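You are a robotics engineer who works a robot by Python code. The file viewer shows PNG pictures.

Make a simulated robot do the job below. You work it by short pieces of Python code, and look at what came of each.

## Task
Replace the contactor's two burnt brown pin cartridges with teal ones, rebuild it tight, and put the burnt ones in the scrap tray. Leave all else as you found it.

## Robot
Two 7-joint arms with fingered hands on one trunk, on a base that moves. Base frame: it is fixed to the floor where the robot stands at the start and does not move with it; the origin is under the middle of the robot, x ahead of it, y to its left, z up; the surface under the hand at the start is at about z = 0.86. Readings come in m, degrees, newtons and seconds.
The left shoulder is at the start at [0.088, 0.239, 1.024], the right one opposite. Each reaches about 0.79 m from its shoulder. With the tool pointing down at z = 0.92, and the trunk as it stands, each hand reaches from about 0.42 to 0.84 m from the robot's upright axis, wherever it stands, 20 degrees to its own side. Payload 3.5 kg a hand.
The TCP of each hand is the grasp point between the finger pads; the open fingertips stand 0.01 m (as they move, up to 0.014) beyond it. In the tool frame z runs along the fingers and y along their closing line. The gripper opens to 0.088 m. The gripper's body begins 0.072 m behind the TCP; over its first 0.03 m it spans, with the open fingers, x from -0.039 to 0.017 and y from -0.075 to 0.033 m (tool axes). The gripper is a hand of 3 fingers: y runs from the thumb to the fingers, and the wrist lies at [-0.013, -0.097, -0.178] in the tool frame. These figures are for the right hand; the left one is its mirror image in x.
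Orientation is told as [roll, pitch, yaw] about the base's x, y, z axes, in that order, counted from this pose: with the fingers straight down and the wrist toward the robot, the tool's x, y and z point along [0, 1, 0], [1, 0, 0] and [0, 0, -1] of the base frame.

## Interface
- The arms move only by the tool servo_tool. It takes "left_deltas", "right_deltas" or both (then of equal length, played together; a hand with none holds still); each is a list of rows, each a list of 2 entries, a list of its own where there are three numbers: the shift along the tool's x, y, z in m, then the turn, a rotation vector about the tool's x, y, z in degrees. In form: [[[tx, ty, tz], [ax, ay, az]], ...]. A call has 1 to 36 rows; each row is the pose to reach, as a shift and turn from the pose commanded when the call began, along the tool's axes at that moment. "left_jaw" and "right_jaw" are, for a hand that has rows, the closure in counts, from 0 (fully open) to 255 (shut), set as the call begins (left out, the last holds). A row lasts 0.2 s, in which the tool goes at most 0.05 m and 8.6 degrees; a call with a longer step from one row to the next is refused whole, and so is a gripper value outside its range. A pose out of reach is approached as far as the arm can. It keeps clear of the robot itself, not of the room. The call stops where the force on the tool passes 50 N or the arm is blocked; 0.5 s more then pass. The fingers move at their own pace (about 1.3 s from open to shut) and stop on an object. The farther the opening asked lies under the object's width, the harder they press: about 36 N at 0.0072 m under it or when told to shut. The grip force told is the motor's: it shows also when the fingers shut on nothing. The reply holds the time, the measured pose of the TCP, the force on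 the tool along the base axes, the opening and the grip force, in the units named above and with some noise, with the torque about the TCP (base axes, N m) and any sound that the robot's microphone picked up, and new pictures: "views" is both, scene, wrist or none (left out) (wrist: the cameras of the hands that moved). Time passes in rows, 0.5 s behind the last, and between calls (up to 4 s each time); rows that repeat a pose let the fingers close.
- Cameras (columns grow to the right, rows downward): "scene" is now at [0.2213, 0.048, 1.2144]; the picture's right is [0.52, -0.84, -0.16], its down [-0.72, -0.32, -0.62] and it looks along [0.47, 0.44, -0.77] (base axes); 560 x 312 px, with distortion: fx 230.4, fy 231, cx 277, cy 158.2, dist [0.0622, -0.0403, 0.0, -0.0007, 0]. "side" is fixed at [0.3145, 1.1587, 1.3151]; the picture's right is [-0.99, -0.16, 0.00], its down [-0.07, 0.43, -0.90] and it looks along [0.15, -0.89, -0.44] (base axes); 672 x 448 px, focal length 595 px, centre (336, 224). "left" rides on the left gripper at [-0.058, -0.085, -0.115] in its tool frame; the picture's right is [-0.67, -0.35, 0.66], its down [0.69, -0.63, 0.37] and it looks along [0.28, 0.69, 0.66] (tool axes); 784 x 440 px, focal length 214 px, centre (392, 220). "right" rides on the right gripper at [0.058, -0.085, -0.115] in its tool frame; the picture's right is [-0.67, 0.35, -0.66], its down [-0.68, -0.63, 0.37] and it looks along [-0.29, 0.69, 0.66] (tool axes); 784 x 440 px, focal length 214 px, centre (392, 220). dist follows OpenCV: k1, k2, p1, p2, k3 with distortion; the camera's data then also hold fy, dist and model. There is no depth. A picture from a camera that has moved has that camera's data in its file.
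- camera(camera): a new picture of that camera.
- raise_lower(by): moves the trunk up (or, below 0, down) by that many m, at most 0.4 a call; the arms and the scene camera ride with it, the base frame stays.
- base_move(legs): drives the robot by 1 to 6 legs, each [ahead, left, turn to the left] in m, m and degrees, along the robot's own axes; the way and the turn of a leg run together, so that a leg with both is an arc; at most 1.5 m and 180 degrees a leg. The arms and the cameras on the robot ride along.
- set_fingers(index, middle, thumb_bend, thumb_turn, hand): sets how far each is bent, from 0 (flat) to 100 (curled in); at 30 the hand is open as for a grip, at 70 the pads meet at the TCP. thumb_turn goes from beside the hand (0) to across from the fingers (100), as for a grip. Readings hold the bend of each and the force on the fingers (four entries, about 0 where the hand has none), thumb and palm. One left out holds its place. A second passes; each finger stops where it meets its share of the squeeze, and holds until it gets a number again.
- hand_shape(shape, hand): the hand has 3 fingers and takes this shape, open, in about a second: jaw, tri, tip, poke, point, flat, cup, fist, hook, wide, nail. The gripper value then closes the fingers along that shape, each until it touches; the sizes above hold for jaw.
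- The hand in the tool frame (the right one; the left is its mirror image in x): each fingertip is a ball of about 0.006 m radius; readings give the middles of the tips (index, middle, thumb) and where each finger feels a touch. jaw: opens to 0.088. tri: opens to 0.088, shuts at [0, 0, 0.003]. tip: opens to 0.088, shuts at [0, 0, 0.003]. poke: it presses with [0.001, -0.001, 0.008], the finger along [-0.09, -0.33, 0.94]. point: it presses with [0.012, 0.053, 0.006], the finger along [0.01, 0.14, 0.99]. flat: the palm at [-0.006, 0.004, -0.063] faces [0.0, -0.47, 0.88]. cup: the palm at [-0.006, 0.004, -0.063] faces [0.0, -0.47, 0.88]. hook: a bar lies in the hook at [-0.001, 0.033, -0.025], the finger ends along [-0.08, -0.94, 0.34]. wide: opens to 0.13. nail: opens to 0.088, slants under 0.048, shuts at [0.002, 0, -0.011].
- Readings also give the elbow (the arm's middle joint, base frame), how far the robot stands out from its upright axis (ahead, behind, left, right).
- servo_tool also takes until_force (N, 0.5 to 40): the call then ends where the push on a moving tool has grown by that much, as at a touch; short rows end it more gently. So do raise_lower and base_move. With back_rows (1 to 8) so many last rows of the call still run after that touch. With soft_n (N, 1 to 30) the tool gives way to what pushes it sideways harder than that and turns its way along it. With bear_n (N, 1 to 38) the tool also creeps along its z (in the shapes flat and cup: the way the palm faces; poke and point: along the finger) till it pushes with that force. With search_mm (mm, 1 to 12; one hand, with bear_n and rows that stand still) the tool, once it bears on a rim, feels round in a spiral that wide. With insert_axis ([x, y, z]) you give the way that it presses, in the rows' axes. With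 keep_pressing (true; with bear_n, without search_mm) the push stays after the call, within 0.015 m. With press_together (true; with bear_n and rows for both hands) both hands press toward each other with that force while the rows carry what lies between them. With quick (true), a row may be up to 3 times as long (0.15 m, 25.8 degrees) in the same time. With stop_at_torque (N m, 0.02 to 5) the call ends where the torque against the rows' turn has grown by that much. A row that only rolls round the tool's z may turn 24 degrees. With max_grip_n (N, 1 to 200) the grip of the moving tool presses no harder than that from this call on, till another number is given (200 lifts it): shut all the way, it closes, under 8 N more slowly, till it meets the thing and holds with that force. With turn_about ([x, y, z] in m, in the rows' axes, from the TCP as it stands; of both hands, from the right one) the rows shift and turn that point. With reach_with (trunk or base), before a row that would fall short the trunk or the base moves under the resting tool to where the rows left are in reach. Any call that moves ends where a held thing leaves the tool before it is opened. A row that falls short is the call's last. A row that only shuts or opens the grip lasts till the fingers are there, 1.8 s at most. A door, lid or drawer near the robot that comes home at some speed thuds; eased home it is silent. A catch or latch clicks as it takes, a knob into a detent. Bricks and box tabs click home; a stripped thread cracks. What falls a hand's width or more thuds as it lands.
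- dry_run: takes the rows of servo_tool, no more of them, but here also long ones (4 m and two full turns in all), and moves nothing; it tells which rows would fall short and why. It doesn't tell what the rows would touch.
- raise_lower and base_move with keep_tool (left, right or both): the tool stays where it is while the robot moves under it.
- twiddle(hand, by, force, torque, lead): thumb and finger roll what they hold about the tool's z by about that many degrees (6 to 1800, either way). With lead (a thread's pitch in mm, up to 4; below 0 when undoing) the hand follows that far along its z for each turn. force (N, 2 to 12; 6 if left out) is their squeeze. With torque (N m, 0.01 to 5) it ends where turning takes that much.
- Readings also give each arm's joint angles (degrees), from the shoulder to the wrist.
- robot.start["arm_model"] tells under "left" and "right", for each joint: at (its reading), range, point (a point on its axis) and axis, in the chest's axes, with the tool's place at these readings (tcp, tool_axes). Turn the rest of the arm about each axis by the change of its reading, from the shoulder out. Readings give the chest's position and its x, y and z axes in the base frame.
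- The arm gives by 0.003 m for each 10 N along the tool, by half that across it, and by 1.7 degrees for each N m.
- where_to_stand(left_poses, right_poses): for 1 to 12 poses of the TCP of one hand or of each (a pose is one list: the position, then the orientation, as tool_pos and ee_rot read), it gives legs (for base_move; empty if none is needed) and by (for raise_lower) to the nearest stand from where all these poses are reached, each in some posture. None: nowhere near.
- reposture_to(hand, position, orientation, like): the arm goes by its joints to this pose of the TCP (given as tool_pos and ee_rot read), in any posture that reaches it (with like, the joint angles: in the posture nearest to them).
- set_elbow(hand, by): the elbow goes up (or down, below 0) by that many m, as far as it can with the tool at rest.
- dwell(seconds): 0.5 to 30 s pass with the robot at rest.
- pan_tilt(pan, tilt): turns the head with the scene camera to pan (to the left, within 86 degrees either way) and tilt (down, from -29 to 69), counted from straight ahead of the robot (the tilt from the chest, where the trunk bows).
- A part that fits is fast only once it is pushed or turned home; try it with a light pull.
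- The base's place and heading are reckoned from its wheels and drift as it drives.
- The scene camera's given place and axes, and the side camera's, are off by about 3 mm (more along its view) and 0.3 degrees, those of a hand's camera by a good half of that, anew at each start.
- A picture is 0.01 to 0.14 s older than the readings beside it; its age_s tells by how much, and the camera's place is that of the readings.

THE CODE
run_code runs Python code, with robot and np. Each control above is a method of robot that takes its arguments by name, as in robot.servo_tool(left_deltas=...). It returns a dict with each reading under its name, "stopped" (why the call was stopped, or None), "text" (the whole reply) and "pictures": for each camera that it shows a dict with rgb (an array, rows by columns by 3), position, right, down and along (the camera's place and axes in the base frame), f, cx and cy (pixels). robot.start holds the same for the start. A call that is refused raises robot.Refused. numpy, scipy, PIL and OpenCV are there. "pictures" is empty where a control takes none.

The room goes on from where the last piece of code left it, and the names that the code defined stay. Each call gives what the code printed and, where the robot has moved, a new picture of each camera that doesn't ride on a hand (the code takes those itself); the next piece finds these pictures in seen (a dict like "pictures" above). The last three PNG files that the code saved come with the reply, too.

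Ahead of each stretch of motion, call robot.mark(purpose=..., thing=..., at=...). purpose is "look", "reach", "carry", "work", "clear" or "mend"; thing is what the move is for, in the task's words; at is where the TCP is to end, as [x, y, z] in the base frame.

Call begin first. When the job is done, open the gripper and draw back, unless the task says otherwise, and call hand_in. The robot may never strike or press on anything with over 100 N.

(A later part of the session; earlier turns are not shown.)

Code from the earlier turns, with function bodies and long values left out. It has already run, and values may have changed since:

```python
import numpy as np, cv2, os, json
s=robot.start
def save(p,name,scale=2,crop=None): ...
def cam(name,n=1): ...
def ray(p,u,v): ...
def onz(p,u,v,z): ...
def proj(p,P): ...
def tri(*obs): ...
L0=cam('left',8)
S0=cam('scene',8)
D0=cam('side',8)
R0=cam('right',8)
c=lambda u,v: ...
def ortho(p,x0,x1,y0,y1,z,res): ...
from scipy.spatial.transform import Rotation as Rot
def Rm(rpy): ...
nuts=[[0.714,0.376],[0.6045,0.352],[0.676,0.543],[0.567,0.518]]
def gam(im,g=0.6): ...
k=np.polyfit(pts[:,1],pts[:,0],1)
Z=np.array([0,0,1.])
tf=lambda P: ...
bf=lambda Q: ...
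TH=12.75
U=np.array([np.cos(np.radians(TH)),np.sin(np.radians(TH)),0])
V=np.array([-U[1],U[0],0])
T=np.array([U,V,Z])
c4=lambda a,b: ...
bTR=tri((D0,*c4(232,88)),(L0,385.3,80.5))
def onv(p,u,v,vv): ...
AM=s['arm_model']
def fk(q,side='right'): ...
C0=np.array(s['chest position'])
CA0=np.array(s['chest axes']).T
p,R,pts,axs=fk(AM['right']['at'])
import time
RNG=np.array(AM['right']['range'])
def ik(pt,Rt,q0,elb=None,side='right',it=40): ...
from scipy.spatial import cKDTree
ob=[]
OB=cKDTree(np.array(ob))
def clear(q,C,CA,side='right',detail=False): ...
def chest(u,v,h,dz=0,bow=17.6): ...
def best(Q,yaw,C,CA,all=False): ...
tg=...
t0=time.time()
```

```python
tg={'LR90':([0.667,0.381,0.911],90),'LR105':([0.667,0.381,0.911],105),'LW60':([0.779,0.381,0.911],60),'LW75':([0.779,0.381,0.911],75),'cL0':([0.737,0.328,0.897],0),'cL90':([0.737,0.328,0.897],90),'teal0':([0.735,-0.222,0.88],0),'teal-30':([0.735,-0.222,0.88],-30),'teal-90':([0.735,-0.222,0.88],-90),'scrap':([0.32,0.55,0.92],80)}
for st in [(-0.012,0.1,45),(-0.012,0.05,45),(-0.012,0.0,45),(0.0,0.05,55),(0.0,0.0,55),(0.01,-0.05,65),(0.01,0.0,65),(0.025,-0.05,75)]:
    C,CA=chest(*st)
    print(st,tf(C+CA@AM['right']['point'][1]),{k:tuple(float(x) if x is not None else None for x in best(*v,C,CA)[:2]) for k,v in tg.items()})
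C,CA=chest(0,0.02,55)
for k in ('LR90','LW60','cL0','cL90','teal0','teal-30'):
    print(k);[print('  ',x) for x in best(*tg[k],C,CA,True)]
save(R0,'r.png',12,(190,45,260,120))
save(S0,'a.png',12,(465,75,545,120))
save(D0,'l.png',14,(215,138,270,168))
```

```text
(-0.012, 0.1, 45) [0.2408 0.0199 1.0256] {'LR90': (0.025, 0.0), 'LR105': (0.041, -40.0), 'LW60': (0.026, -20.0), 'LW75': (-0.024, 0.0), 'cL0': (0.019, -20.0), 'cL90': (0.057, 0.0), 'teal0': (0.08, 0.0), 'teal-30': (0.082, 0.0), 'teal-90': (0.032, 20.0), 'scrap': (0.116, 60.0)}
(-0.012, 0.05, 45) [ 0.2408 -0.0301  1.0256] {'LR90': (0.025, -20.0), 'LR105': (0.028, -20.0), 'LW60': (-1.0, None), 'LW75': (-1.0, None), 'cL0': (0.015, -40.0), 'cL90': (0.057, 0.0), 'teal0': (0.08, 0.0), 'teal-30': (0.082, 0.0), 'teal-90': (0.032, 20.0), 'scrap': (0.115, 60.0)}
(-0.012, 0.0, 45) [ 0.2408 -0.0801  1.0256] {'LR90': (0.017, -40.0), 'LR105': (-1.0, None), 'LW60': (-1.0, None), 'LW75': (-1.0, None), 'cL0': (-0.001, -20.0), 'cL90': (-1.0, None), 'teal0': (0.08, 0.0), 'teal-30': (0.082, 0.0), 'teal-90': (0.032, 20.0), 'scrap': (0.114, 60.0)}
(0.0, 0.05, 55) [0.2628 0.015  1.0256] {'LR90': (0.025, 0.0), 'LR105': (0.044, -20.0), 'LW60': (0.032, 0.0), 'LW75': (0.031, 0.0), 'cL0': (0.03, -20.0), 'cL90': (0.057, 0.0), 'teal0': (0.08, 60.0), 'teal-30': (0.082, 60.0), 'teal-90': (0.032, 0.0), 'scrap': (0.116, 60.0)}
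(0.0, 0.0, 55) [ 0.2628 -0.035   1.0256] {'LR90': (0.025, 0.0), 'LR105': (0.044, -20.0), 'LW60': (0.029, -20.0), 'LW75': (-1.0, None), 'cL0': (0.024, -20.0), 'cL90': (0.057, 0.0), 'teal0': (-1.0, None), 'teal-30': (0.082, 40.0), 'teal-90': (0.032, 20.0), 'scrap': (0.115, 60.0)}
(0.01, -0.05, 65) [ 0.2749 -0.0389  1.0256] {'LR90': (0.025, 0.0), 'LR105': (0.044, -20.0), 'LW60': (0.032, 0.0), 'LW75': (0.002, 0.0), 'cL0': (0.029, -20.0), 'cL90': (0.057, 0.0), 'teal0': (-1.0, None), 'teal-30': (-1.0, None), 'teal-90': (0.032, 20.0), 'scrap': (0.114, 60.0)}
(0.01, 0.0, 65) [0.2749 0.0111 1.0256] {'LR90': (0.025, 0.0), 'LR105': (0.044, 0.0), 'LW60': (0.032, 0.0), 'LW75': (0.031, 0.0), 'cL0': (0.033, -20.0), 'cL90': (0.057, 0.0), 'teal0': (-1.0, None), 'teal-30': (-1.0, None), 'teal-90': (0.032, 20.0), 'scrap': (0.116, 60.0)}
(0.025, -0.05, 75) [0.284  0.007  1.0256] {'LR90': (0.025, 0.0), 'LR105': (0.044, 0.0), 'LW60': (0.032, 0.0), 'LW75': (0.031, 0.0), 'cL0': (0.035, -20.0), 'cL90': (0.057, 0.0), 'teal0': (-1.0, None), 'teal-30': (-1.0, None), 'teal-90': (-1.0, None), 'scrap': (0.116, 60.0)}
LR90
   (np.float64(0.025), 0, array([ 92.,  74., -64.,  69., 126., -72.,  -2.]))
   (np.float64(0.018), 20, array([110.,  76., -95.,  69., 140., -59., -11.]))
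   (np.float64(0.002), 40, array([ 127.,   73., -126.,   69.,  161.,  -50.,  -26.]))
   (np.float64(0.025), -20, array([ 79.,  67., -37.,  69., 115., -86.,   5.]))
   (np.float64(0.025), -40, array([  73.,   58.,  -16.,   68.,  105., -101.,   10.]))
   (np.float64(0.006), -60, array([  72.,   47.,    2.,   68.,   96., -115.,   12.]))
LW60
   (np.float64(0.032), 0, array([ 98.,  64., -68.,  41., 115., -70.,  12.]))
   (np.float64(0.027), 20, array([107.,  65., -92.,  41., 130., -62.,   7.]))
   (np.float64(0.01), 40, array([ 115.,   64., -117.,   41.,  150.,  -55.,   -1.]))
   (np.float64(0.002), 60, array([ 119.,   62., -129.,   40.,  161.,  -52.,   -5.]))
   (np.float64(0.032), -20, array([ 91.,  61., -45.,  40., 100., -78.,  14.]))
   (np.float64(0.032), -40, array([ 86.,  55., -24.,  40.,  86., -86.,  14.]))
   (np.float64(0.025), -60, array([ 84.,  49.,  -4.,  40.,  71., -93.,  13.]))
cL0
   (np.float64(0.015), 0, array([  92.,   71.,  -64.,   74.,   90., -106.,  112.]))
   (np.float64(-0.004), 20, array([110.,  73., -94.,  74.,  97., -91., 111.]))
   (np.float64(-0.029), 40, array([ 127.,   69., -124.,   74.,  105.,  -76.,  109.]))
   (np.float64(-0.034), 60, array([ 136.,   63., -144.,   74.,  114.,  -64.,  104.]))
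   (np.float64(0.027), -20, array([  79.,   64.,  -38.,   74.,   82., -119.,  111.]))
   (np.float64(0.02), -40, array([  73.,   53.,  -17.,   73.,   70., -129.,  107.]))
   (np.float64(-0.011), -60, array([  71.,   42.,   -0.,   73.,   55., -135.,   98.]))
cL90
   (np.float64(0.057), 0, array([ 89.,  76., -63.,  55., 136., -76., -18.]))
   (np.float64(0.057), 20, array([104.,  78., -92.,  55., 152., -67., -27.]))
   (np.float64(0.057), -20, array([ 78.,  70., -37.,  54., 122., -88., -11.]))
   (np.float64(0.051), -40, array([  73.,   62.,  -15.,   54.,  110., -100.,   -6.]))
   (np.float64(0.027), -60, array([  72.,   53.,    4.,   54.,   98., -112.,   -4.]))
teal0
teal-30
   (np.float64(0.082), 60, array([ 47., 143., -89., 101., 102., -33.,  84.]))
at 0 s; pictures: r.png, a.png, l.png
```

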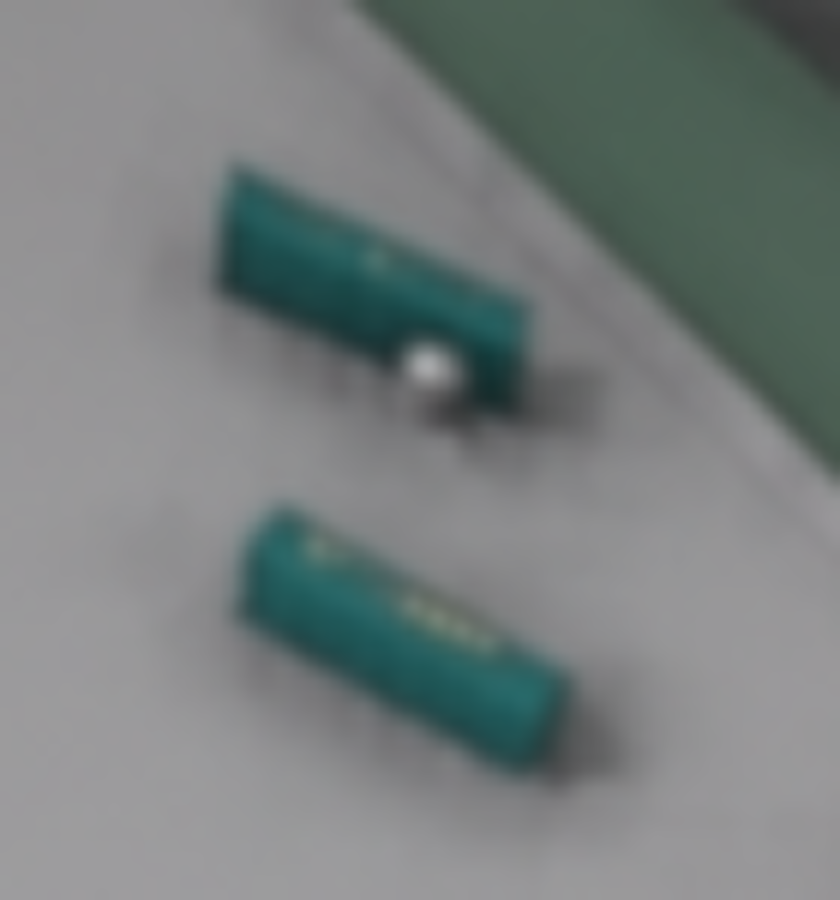

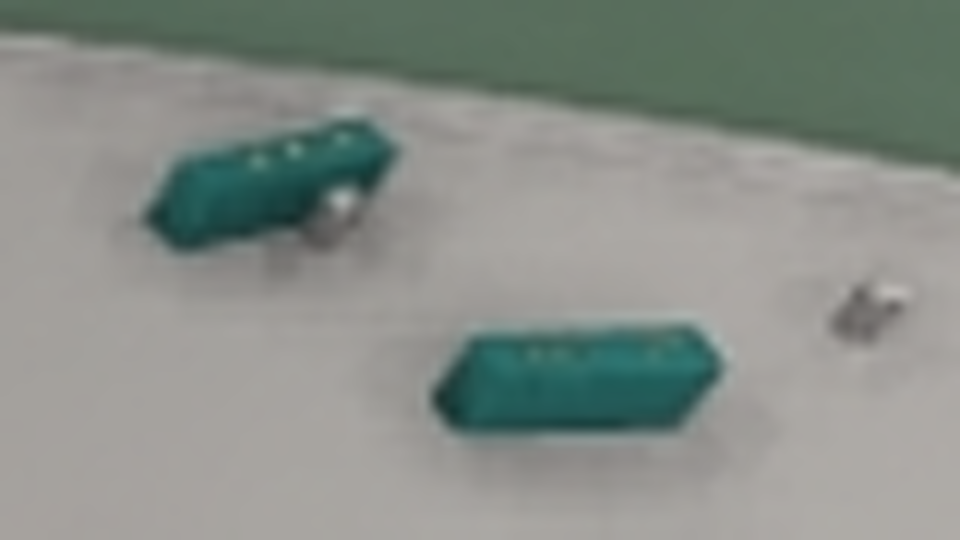

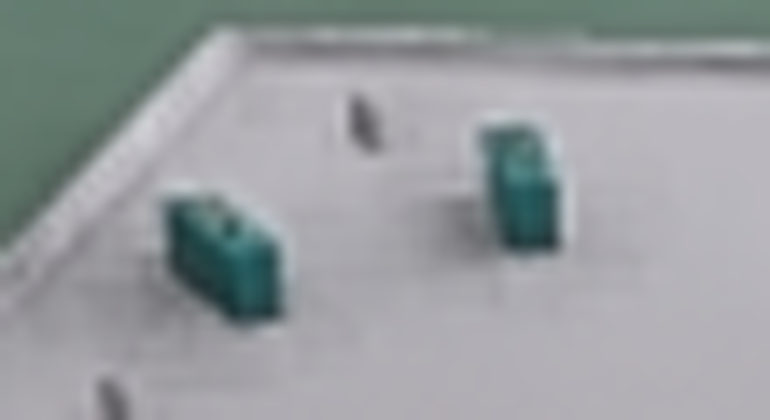

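```python
d=lambda a,b:(D0,215+a/14,138+b/14); sc=lambda a,b:(S0,465+a/12,75+b/12); rr=lambda a,b:(R0,190+a/12,45+b/12)
for nm,(e1,e2) in {'t1':([d(255,245),sc(190,175),rr(240,180)],[d(195,200),sc(380,135),rr(520,320)]),'t2':([d(530,180),sc(480,350),rr(275,525)],[d(510,130),sc(705,345),rr(560,700)])}.items():
    a,ra=tri(*e1);b,rb=tri(*e2);a=tf(a);b=tf(b)
    print(nm,a,b,(a+b)/2,np.linalg.norm(a-b),np.degrees(np.arctan2(*(b-a)[[1,0]])),ra,rb)
for n,uv in {'H1a':(882,316),'H1b':(1027,319),'H1c':(838,453),'H1d':(1006,465)}.items(): print(n,tf(onz(S0,uv[0]/3,uv[1]/3,0.87)))
print('H1 tri',tf(tri((S0,882/3,316/3),(D0,230+120/4,60+676/4))[0]),tf(tri((S0,1027/3,319/3),(D0,230+116/4,60+573/4))[0]))
for n,uv in {'matTL':(1190,212),'matBL':(1050,522),'grey':(970,780),'red':(235,555),'peg1':(1239,250),'peg2':(1352,264),'peg3':(1476,283),'peg4':(1609,306)}.items(): print(n,tf(onz(S0,uv[0]/3,uv[1]/3,0.864)))
print('matTR',tf(onz(D0,215+220/14,138+35/14,0.868)))
for st in [(-0.012,0.1,45),(-0.008,0.08,48),(-0.005,0.06,50),(0.0,0.05,55)]:
    C,CA=chest(*st)
    tg['t1e']=([0.735,-0.222,0.88],-60);tg['t1w']=([0.735,-0.222,0.88],30);tg['t2e']=([0.685,-0.255,0.88],-70);tg['t2w']=([0.685,-0.255,0.88],20)
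    print(st,tf(C+CA@AM['right']['point'][1]),{k:tuple(float(x) if x is not None else None for x in best(*v,C,CA)[:2]) for k,v in tg.items()})
```

```text
t1 [ 0.7143 -0.2008  0.8779] [ 0.7262 -0.2265  0.8779] [ 0.7202 -0.2137  0.8779] 0.02838294238795925 -65.30183438203241 [array([ 0.5, -0.8]), array([-1.9, -0.3]), array([1.7, 2. ])] [array([ 0.6, -1.2]), array([-3. ,  0.2]), array([2.2, 2.1])]
t2 [ 0.673  -0.2318  0.8776] [ 0.6782 -0.2607  0.877 ] [ 0.6756 -0.2463  0.8773] 0.029377501509892275 -79.7695719541896 [array([ 0.5, -0.9]), array([-2.5,  0.1]), array([2.1, 1.5])] [array([ 0.5, -1.1]), array([-3. ,  0.4]), array([2.1, 1.4])]
H1a [0.6332 0.156  0.87  ]
H1b [0.6428 0.0477 0.87  ]
H1c [0.4935 0.1456 0.87  ]
H1d [0.5044 0.0378 0.87  ]
H1 tri [0.6365 0.1567 0.8685] [0.6449 0.0479 0.8686]
matTL [ 0.7943 -0.0546  0.864 ]
matBL [0.4717 0.0066 0.864 ]
grey [0.3191 0.0217 0.864 ]
red [0.325  0.5457 0.864 ]
peg1 [ 0.7456 -0.0895  0.864 ]
peg2 [ 0.7341 -0.1597  0.864 ]
peg3 [ 0.7201 -0.2289  0.864 ]
peg4 [ 0.7064 -0.2981  0.864 ]
matTR [ 0.7349 -0.3342  0.868 ]
(-0.012, 0.1, 45) [0.2408 0.0199 1.0256] {'LR90': (0.025, 0.0), 'LR105': (0.041, -40.0), 'LW60': (0.026, -20.0), 'LW75': (-0.024, 0.0), 'cL0': (0.019, -20.0), 'cL90': (0.057, 0.0), 'teal0': (0.08, 0.0), 'teal-30': (0.082, 0.0), 'teal-90': (0.032, 20.0), 'scrap': (0.116, 60.0), 't1e': (0.082, 0.0), 't1w': (0.078, 0.0), 't2e': (0.112, 0.0), 't2w': (0.096, 40.0)}
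(-0.008, 0.08, 48) [0.2486 0.0132 1.0256] {'LR90': (0.025, 0.0), 'LR105': (0.044, -40.0), 'LW60': (0.032, -20.0), 'LW75': (0.006, 0.0), 'cL0': (0.023, -20.0), 'cL90': (0.057, 0.0), 'teal0': (0.08, 20.0), 'teal-30': (0.082, 20.0), 'teal-90': (0.032, 0.0), 'scrap': (0.116, 60.0), 't1e': (0.082, 0.0), 't1w': (0.078, 20.0), 't2e': (0.102, 20.0), 't2w': (-1.0, None)}
(-0.005, 0.06, 50) [0.2538 0.0022 1.0256] {'LR90': (0.025, 0.0), 'LR105': (0.044, -20.0), 'LW60': (0.032, 0.0), 'LW75': (0.008, 0.0), 'cL0': (0.024, -20.0), 'cL90': (0.057, 0.0), 'teal0': (0.08, 40.0), 'teal-30': (0.082, 20.0), 'teal-90': (0.032, 0.0), 'scrap': (0.116, 60.0), 't1e': (0.082, 0.0), 't1w': (0.078, 20.0), 't2e': (0.102, 20.0), 't2w': (-1.0, None)}
(0.0, 0.05, 55) [0.2628 0.015  1.0256] {'LR90': (0.025, 0.0), 'LR105': (0.044, -20.0), 'LW60': (0.032, 0.0), 'LW75': (0.031, 0.0), 'cL0': (0.03, -20.0), 'cL90': (0.057, 0.0), 'teal0': (0.08, 60.0), 'teal-30': (0.082, 60.0), 'teal-90': (0.032, 0.0), 'scrap': (0.116, 60.0), 't1e': (0.082, 20.0), 't1w': (-1.0, None), 't2e': (0.087, 60.0), 't2w': (-1.0, None)}
at 0 s; pictures: none, as the robot has not moved
```

```python
robot.mark(purpose='look',thing='the room to the left, before turning',at=s['right_tool_pos'])
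r=robot.pan_tilt(pan=86,tilt=25)
save(gam(r['pictures']['scene']['rgb'],0.8),'a.png',2)
```

```text
at 2 s; pictures: scene, side, a.png
```

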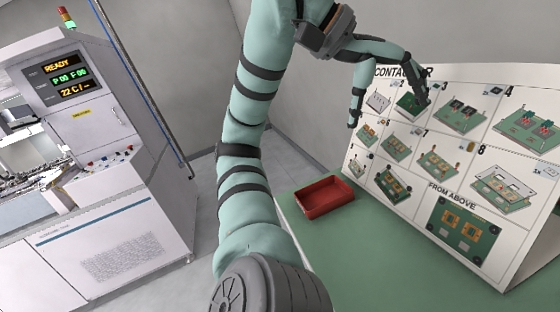

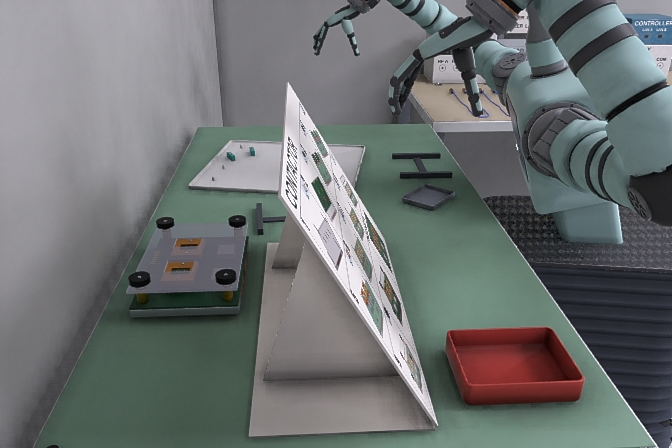

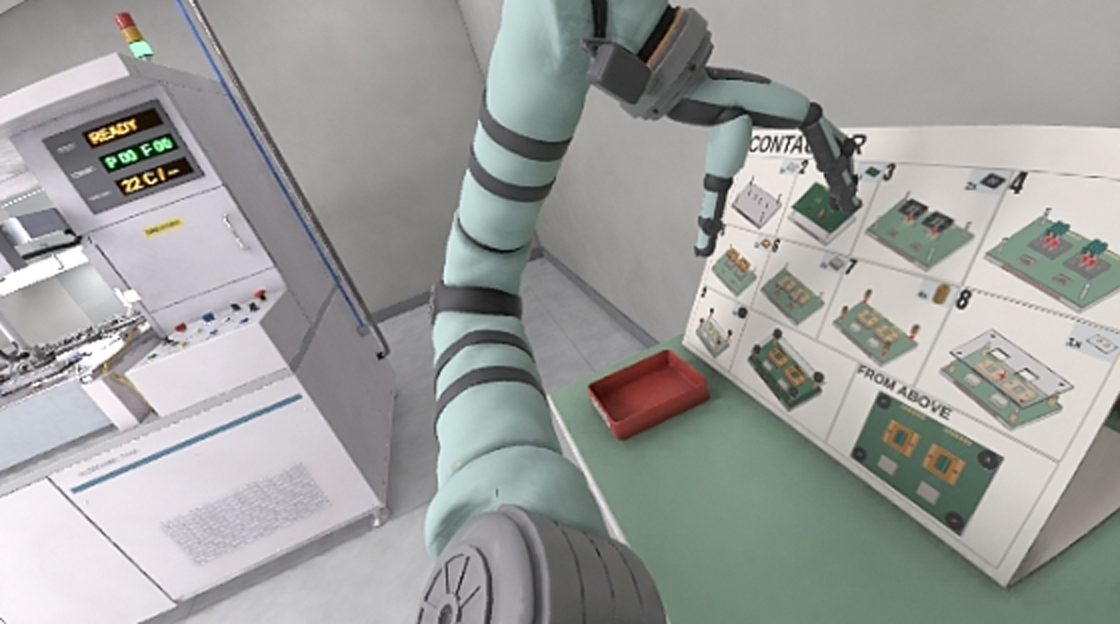

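```python
S1=cam('scene',4)
for uv in [(380,526),(180,607),(395,400),(545,262)]: P=onz(S1,uv[0]/2,uv[1]/2,0.0);print(P,np.linalg.norm(P[:2]),tf(P))
save(S1,'a.png',8,(280,160,380,235))
save(S1,'l.png',6,(400,70,560,290))
```

```text
[-0.8406  1.4347  0.    ] 1.6628069305252677 [-0.5032  1.5848  0.    ]
[-1.614   1.3287  0.    ] 2.0905630844835037 [-1.2809  1.6522  0.    ]
[-1.0194  2.3504  0.    ] 2.5619118377685712 [-0.4756  2.5174  0.    ]
[-0.0354  3.8785  0.    ] 3.8786944663846126 [0.8214 3.7907 0.    ]
at 2 s; pictures: a.png, l.png
```

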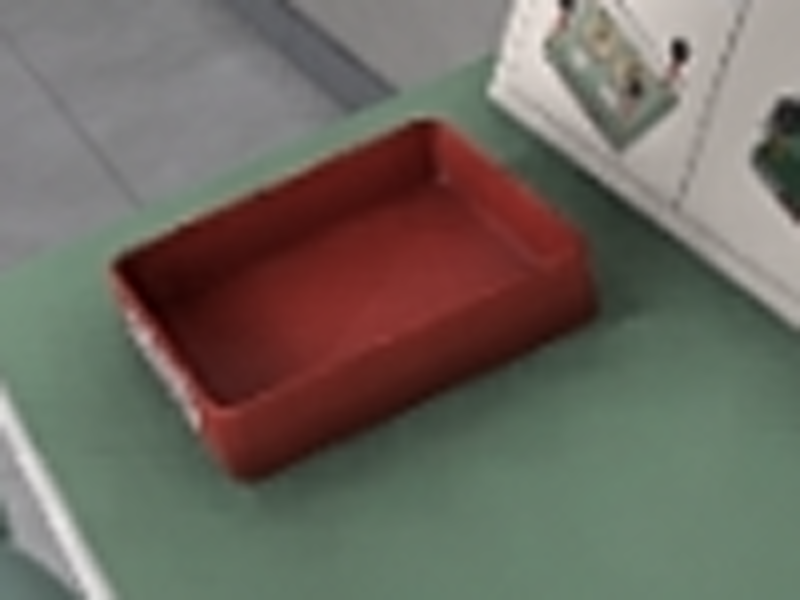

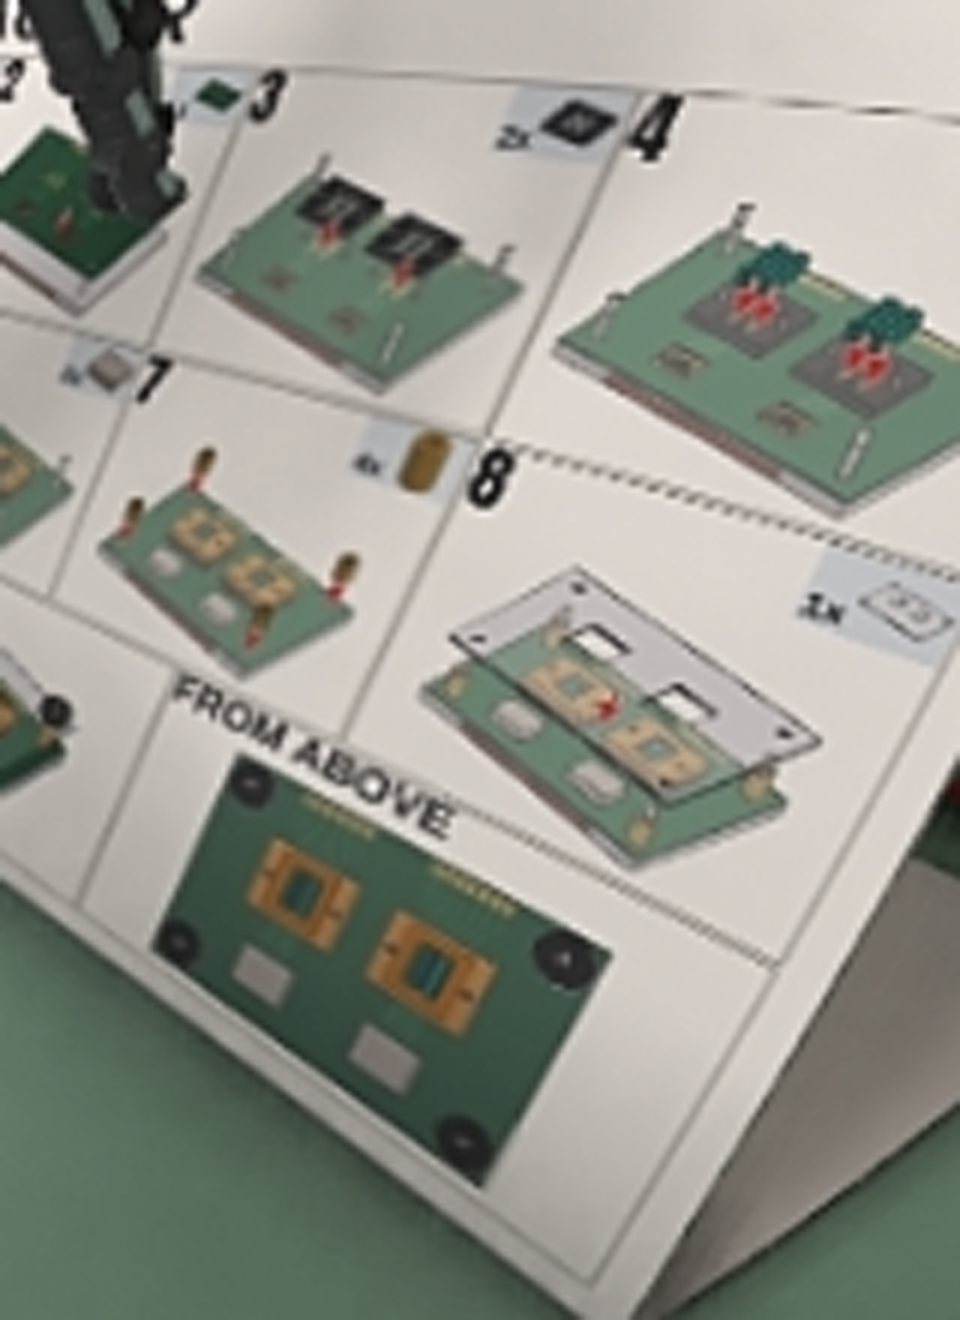

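```python
ST={}
def upd(r,show=True):
    for k,v in r.items():
        if k not in('pictures',): ST[k]=v
    if show: brief(r)
    return r
def brief(r):
    if r.get('stopped'): print('STOPPED:',r['stopped'])
    p=ST['right_tool_pos'];e=ST['right_ee_rot']
    print('t',ST['t'],'uvz',tf(p),'rot',e[0],e[1],round(e[2]-TH,1),'F',tf(ST['right_ft_force']).round(1),'tq',ST['right_wrist_torque'],'w',ST['right_gripper_width'],'g',ST['right_grip_force'],'ff',ST['right_finger forces'])
    known={'stopped','text','pictures','t','trunk travel left (down, up)','robot x, y, heading','stands out','chest position','chest axes','head pan, tilt'}
    ex={k:v for k,v in r.items() if k not in known and not k.startswith(('left_','right_'))}
    if ex: print('   ',ex)
robot.mark(purpose='reach',thing="the contactor's thumb nuts",at=[0.62,0.17,1.054])
r=upd(robot.base_move(legs=[[-0.02,0.075,40]]))
print(r['text'])
```

```text
t 4.2 uvz [0.6251 0.0161 1.055 ] rot 0.1 0.2 26.5 F [-0.4 -0.5 -0.4] tq [-0.01, 0.0, 0.02] w 0.0876 g 0.1 ff [0.0, 0.1, 0.0, 0.1, 0.0, 0.0]
t: 4.2
left_tool_pos: [-0.0666, 0.5751, 1.1203]
left_ee_rot: [-0.1, 0.1, 39.4]
left_ft_force: [0.6, -0.2, 0.2]
left_wrist_torque: [0.04, 0.02, 0.01]
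left_gripper_width: 0.0876
left_grip_force: 0.0
left_shape: jaw
left_bend: [30.0, 30.0, 30.0, 97.0]
left_finger forces: [0.1, 0.1, 0.0, 0.0, 0.1, 0.1]
left_fingertips: [[-0.0042, 0.0491, 0.0022], [0.0086, 0.0502, 0.0028], [-0.0005, -0.0494, 0.0016]]
left_joint angles: [-40.7, 89.7, 115.5, 117.7, 158.3, -130.6, 76.2]
left_elbow: [-0.3404, 0.5042, 1.0867]
right_tool_pos: [0.6061, 0.1537, 1.055]
right_ee_rot: [0.1, 0.2, 39.3]
right_ft_force: [-0.3, -0.6, -0.4]
right_wrist_torque: [-0.01, 0.0, 0.02]
right_gripper_width: 0.0876
right_grip_force: 0.1
right_shape: jaw
right_bend: [30.0, 30.0, 30.0, 97.0]
right_finger forces: [0.0, 0.1, 0.0, 0.1, 0.0, 0.0]
right_fingertips: [[0.0041, 0.0489, 0.0019], [-0.0091, 0.0502, 0.0024], [0.0004, -0.0501, 0.0008]]
right_joint angles: [84.2, 87.8, -28.5, 102.5, 119.2, -111.4, 72.1]
right_elbow: [0.4763, -0.1564, 1.0791]
trunk travel left (down, up): [-0.114, 0.34]
robot x, y, heading: [-0.0406, 0.061, 39.5]
stands out: [0.622, 0.251, 0.604, 0.567]
chest position: [0.0069, 0.1021, 1.0259]
chest axes: [[0.736, 0.6058, -0.302], [-0.6356, 0.772, -0.0005], [0.2328, 0.1923, 0.9533]]
head pan, tilt: [86.0, 25.0]
at 4 s; pictures: scene, side
```

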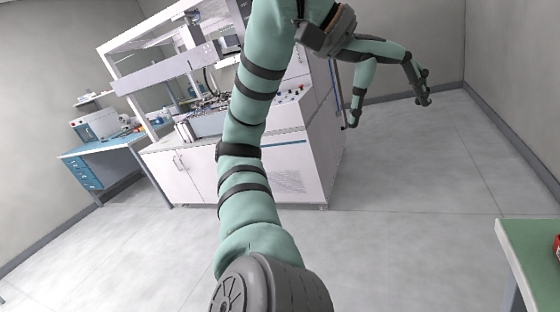

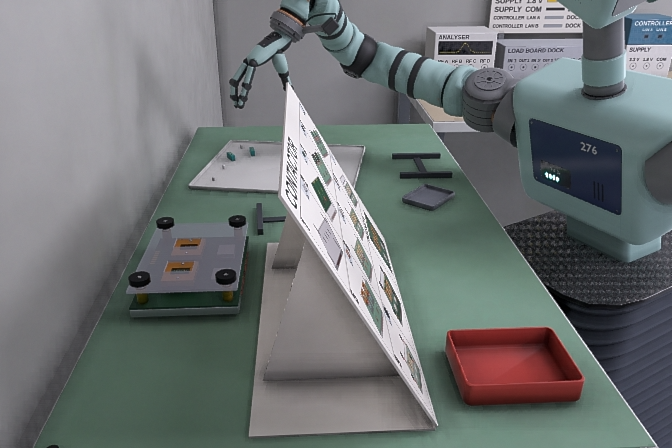

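```python
S2=cam('scene',4);R1=cam('right',6);D1=cam('side',4)
save(gam(S2['rgb']),'a.png',9,(470,200,560,312))
save(R1,'r.png',2)
print([tf(onz(D1,*uv,0.776)) for uv in [(506,226),(520,217),(545,211),(560,293),(580,300),(610,303),(665,290)]])
save(gam(D1['rgb']),'l.png',5,(450,50,672,350))
```

```text
[array([ 0.1477, -0.0165,  0.776 ]), array([ 0.1043, -0.0575,  0.776 ]), array([ 0.0398, -0.0843,  0.776 ]), array([0.138 , 0.2394, 0.776 ]), array([0.1137, 0.2621, 0.776 ]), array([0.0687, 0.2737, 0.776 ]), array([-0.0427,  0.2408,  0.776 ])]
at 4 s; pictures: a.png, r.png, l.png
```

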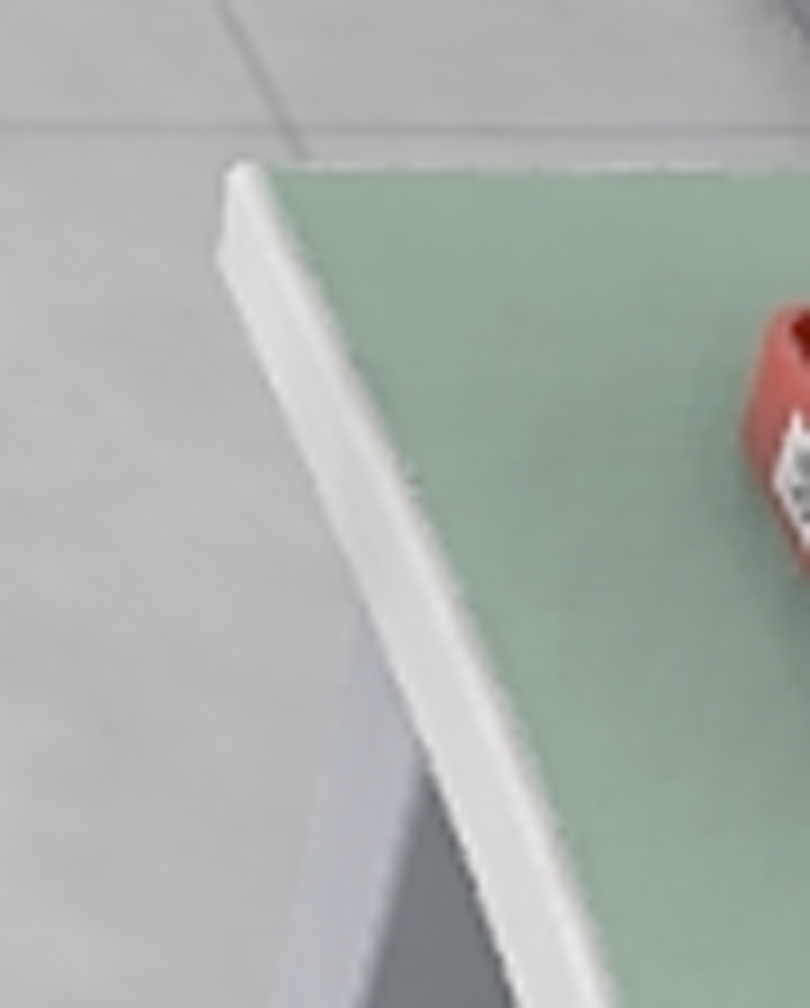

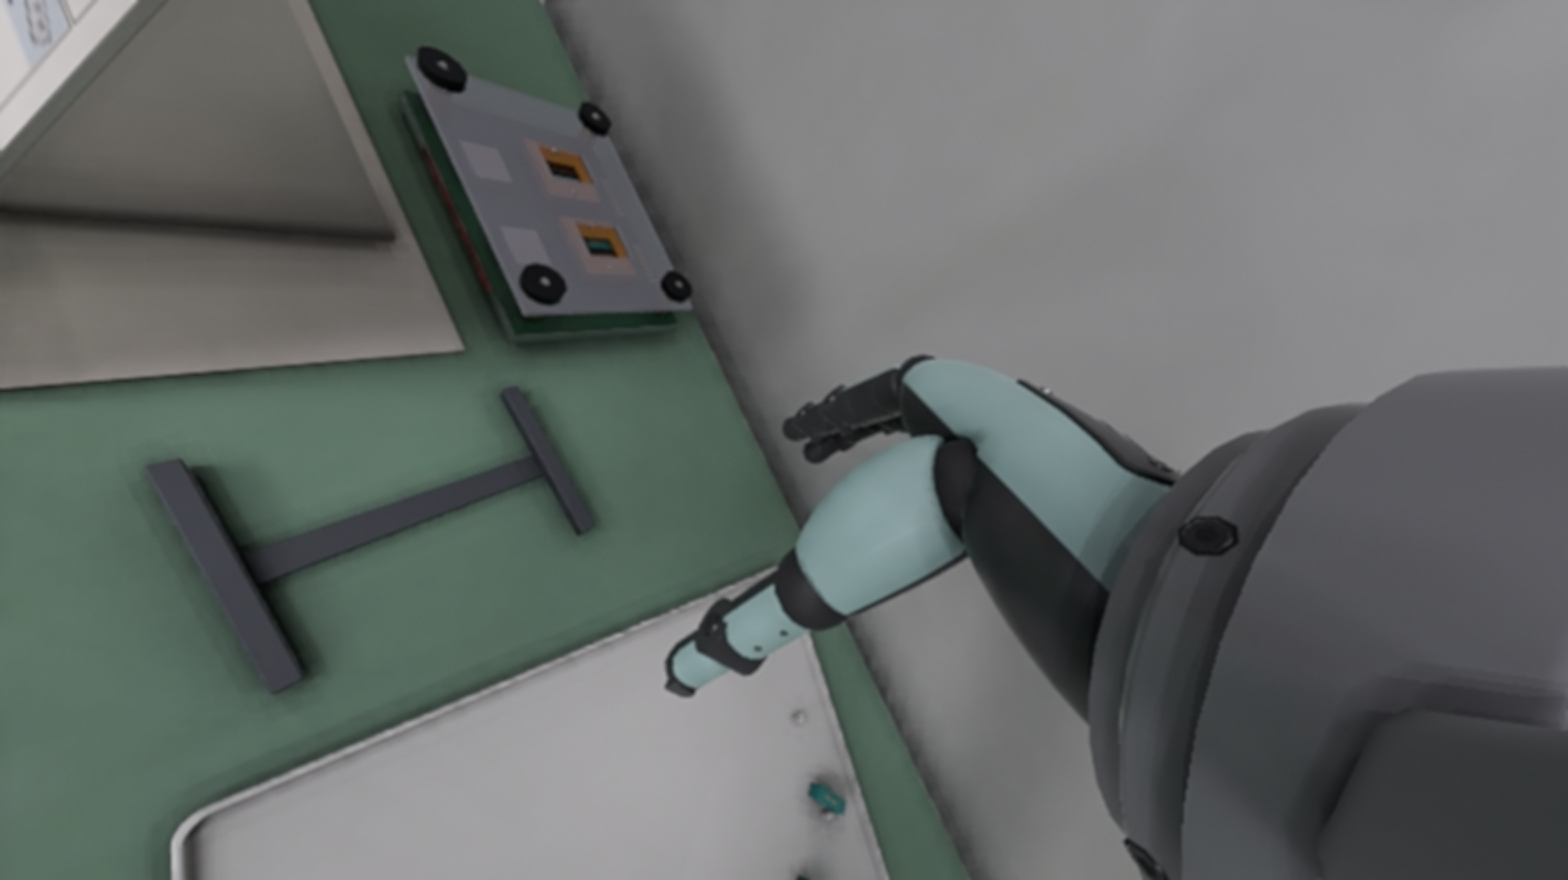

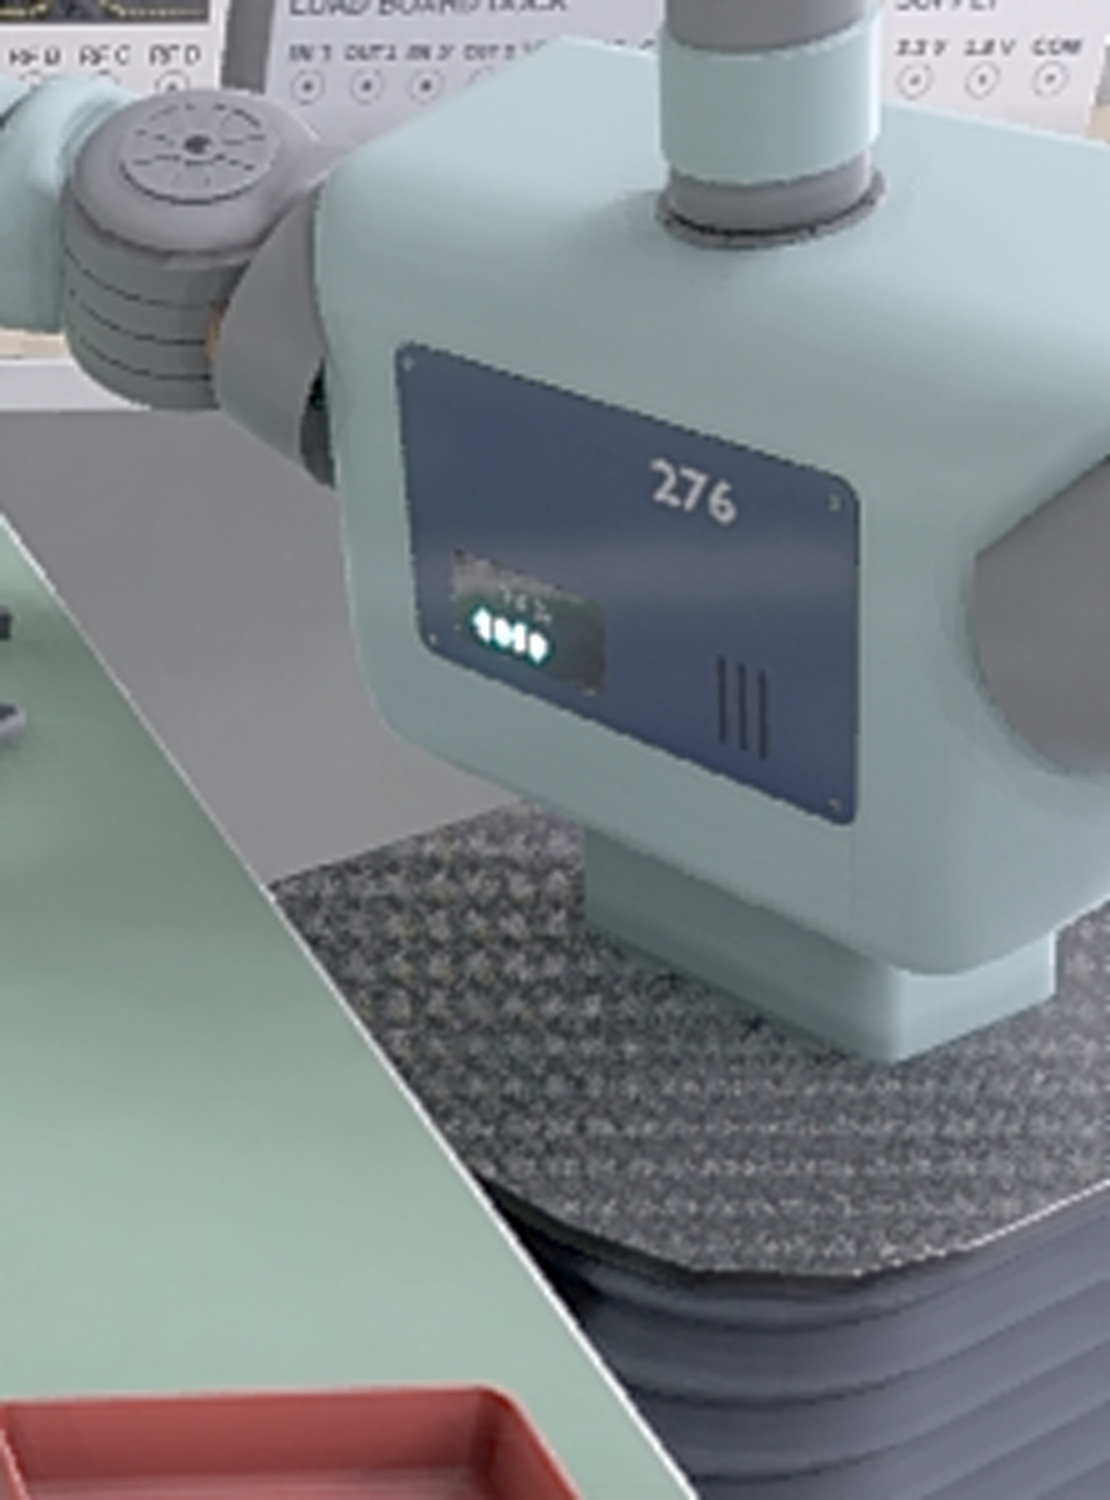

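```python
r=upd(robot.base_move(legs=[[0.0277,-0.0067,21.25]],keep_tool='right'))
print(ST['robot x, y, heading'],ST['right_joint angles'],tf(ST['right_elbow']),ST['trunk travel left (down, up)'],ST['chest position'])
r=upd(robot.pan_tilt(pan=-50,tilt=30))
save(gam(R1['rgb'],0.8),'r.png',9,(195,15,355,180))
```

```text
t 7.8 uvz [0.6215 0.007  1.0549] rot -0.1 0.1 26.1 F [-0.6 -0.1 -0.1] tq [0.0, -0.03, 0.01] w 0.0876 g 0.1 ff [0.0, 0.0, 0.0, 0.0, 0.0, 0.0]
[-0.0171, 0.0762, 59.9] [82.9, 147.0, -55.5, 116.2, 134.1, -74.2, 43.7] [ 0.3287 -0.2374  1.1823] [-0.114, 0.341] [0.0117, 0.1331, 1.0255]
t 10.4 uvz [0.6223 0.0062 1.0546] rot -0.1 0.2 26.1 F [-0.2  1.2 -0.7] tq [0.01, -0.03, -0.03] w 0.0876 g 0.1 ff [0.1, 0.0, 0.1, 0.0, 0.1, 0.0]
at 10 s; pictures: scene, side, r.png
```

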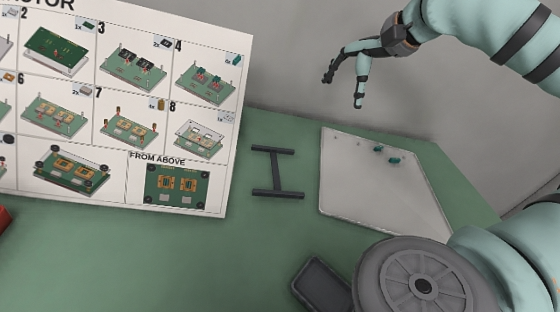

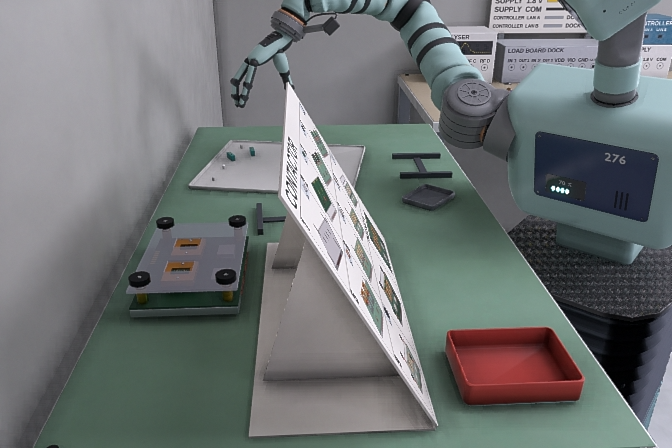

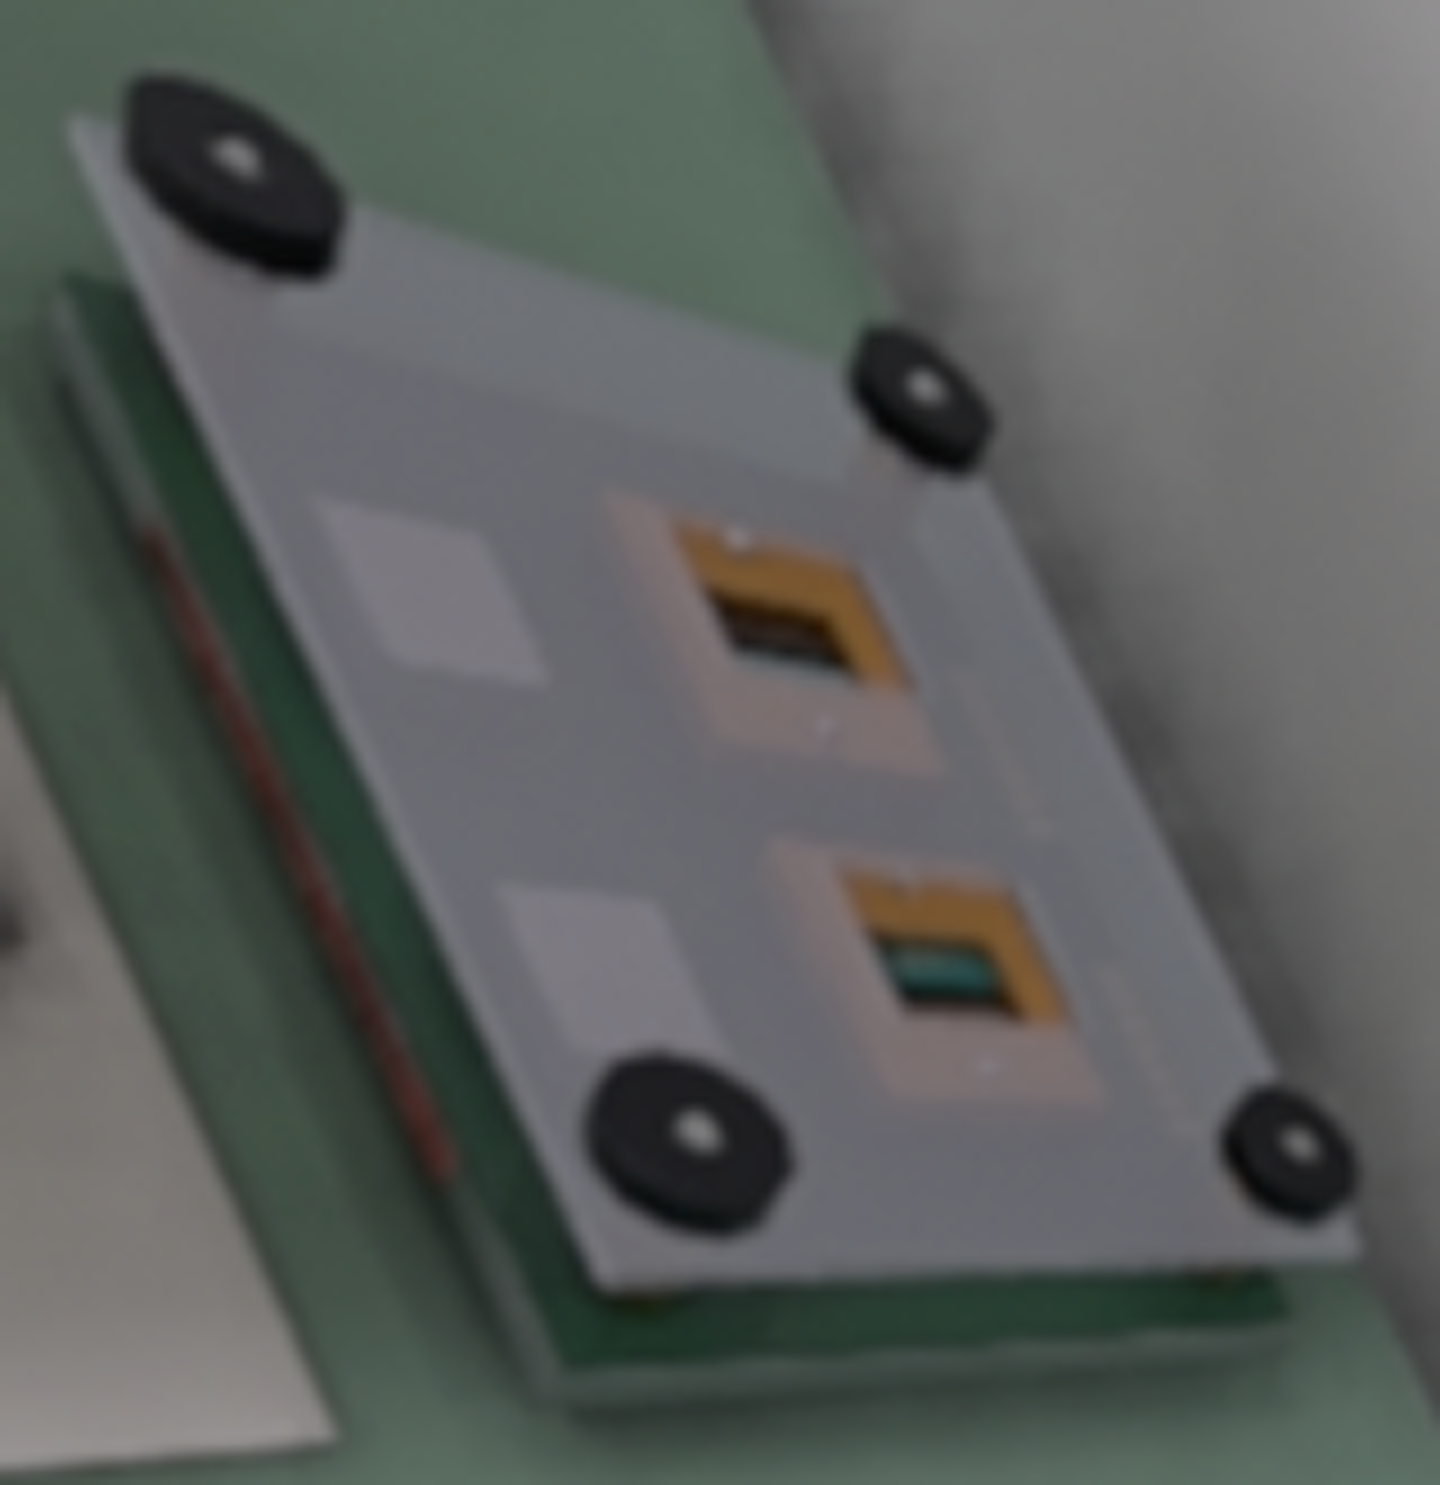

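```python
def CC(): return np.array(ST['chest position']),np.array(ST['chest axes']).T
C,CA=CC()
print(tf(C+CA@AM['right']['point'][1]))
def best2(Q,yaw):
    pt=CA.T@(bf(Q)-C);Rt=CA.T@Rm([0,0,yaw+TH]); res=[]
    S=np.array(AM['right']['point'][1]);W=pt+Rt@[-0.013,-0.097,-0.178]
    d=W-S;L=np.linalg.norm(d)
    if L>0.6: return []
    d/=L;up=CA.T@Z;up=up-d*(up@d);up/=np.linalg.norm(up);rt=np.cross(d,up)
    q=ST['right_joint angles']
    for sw in (80,60,40,20,0,-20,-40,-60):
        el=S+d*L/2+np.sqrt(max(0.3**2-L*L/4,0.002))*(np.cos(np.radians(sw))*rt+np.sin(np.radians(sw))*up)
        q2,e=ik(pt,Rt,q,el,it=30)
        if e<0.002: q=q2;res.append((round(float(clear(q,C,CA)),3),sw,q.round(),tf(C+CA@fk(q)[2][3]).round(2)))
    return res
for Q,y in [([0.57,0.097,0.872],4.5),([0.6,0.097,0.872],4.5),([0.735,0.07,0.87],90),([0.72,0.1,0.87],60),([0.72,0.0,0.87],60),([0.72,0.1,0.87],0),([0.65,-0.12,0.87],0),([0.72,-0.2137,0.872],-65),([0.6756,-0.2463,0.872],-80),([0.72,-0.2137,0.872],25),([0.6756,-0.2463,0.872],10)]:
    print(Q,y);[print('   ',x) for x in best2(Q,y)[::2]]
```

```text
[0.2528 0.0096 1.0246]
[0.57, 0.097, 0.872] 4.5
[0.6, 0.097, 0.872] 4.5
    (0.025, 40, array([ 34., 133., -32., 137.,  85., -61., 118.]), array([ 0.43, -0.15,  1.21]))
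    (0.025, 0, array([ 162.,  130., -144.,  137.,   86., -105.,  115.]), array([ 0.46, -0.21,  1.04]))
[0.735, 0.07, 0.87] 90
    (0.059, 0, array([ 16.,  95.,   3.,  73., 150., -84., -35.]), array([ 0.5 , -0.17,  1.04]))
    (0.003, -40, array([  29.,   71.,   26.,   74.,  130., -117.,  -12.]), array([ 0.51, -0.13,  0.93]))
[0.72, 0.1, 0.87] 60
    (0.083, 80, array([ 12., 125., -25.,  94., 161., -33., -31.]), array([ 0.47, -0.14,  1.17]))
    (0.083, 40, array([ 15., 124., -26.,  95., 157., -34., -28.]), array([ 0.47, -0.14,  1.16]))
[0.72, 0.0, 0.87] 60
    (0.091, 20, array([ 111.,  127., -110.,   94.,  140.,  -53.,  -24.]), array([ 0.43, -0.22,  1.1 ]))
    (0.054, -20, array([ 167.,  142., -135.,   92.,  117.,  -84.,   -3.]), array([ 0.43, -0.22,  0.98]))
[0.72, 0.1, 0.87] 0
    (0.085, 60, array([ -5., 143., -13., 106.,  96., -37.,  99.]), array([ 0.45, -0.06,  1.22]))
    (0.084, 20, array([  8., 111.,   0., 107.,  90., -75., 101.]), array([ 0.49, -0.16,  1.11]))
    (0.03, -20, array([  21.,   79.,   13.,  108.,   87., -114.,  100.]), array([ 0.5 , -0.16,  0.96]))
    (-0.09, -60, array([  36.,   48.,   28.,  109.,   79., -148.,   94.]), array([ 0.49, -0.06,  0.84]))
[0.65, -0.12, 0.87] 0
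[0.72, -0.2137, 0.872] -65
    (0.084, 80, array([  1., 142., -55.,  93., 128., -44., 109.]), array([ 0.44, -0.09,  1.22]))
    (0.088, 40, array([ 65., 131., -84.,  95., 104., -79., 127.]), array([ 0.41, -0.2 ,  1.16]))
    (0.088, 0, array([ 139.,  139., -122.,   94.,   91., -116.,  131.]), array([ 0.4 , -0.25,  1.04]))
[0.6756, -0.2463, 0.872] -80
    (0.084, 80, array([  8., 143., -63.,  98., 130., -51., 121.]), array([ 0.43, -0.1 ,  1.23]))
    (0.091, 40, array([ 70., 135., -90.,  99., 109., -88., 140.]), array([ 0.39, -0.22,  1.17]))
    (0.107, 0, array([ 133.,  143., -117.,   98.,  100., -129.,  149.]), array([ 0.38, -0.26,  1.04]))
[0.72, -0.2137, 0.872] 25
    (0.093, 80, array([  82.,  139., -107.,   84.,  161.,  -41.,  -33.]), array([ 0.37, -0.24,  1.15]))
    (0.093, 40, array([  82.,  139., -107.,   84.,  161.,  -41.,  -33.]), array([ 0.37, -0.24,  1.15]))
[0.6756, -0.2463, 0.872] 10
at 10 s; pictures: none, as the robot has not moved
```

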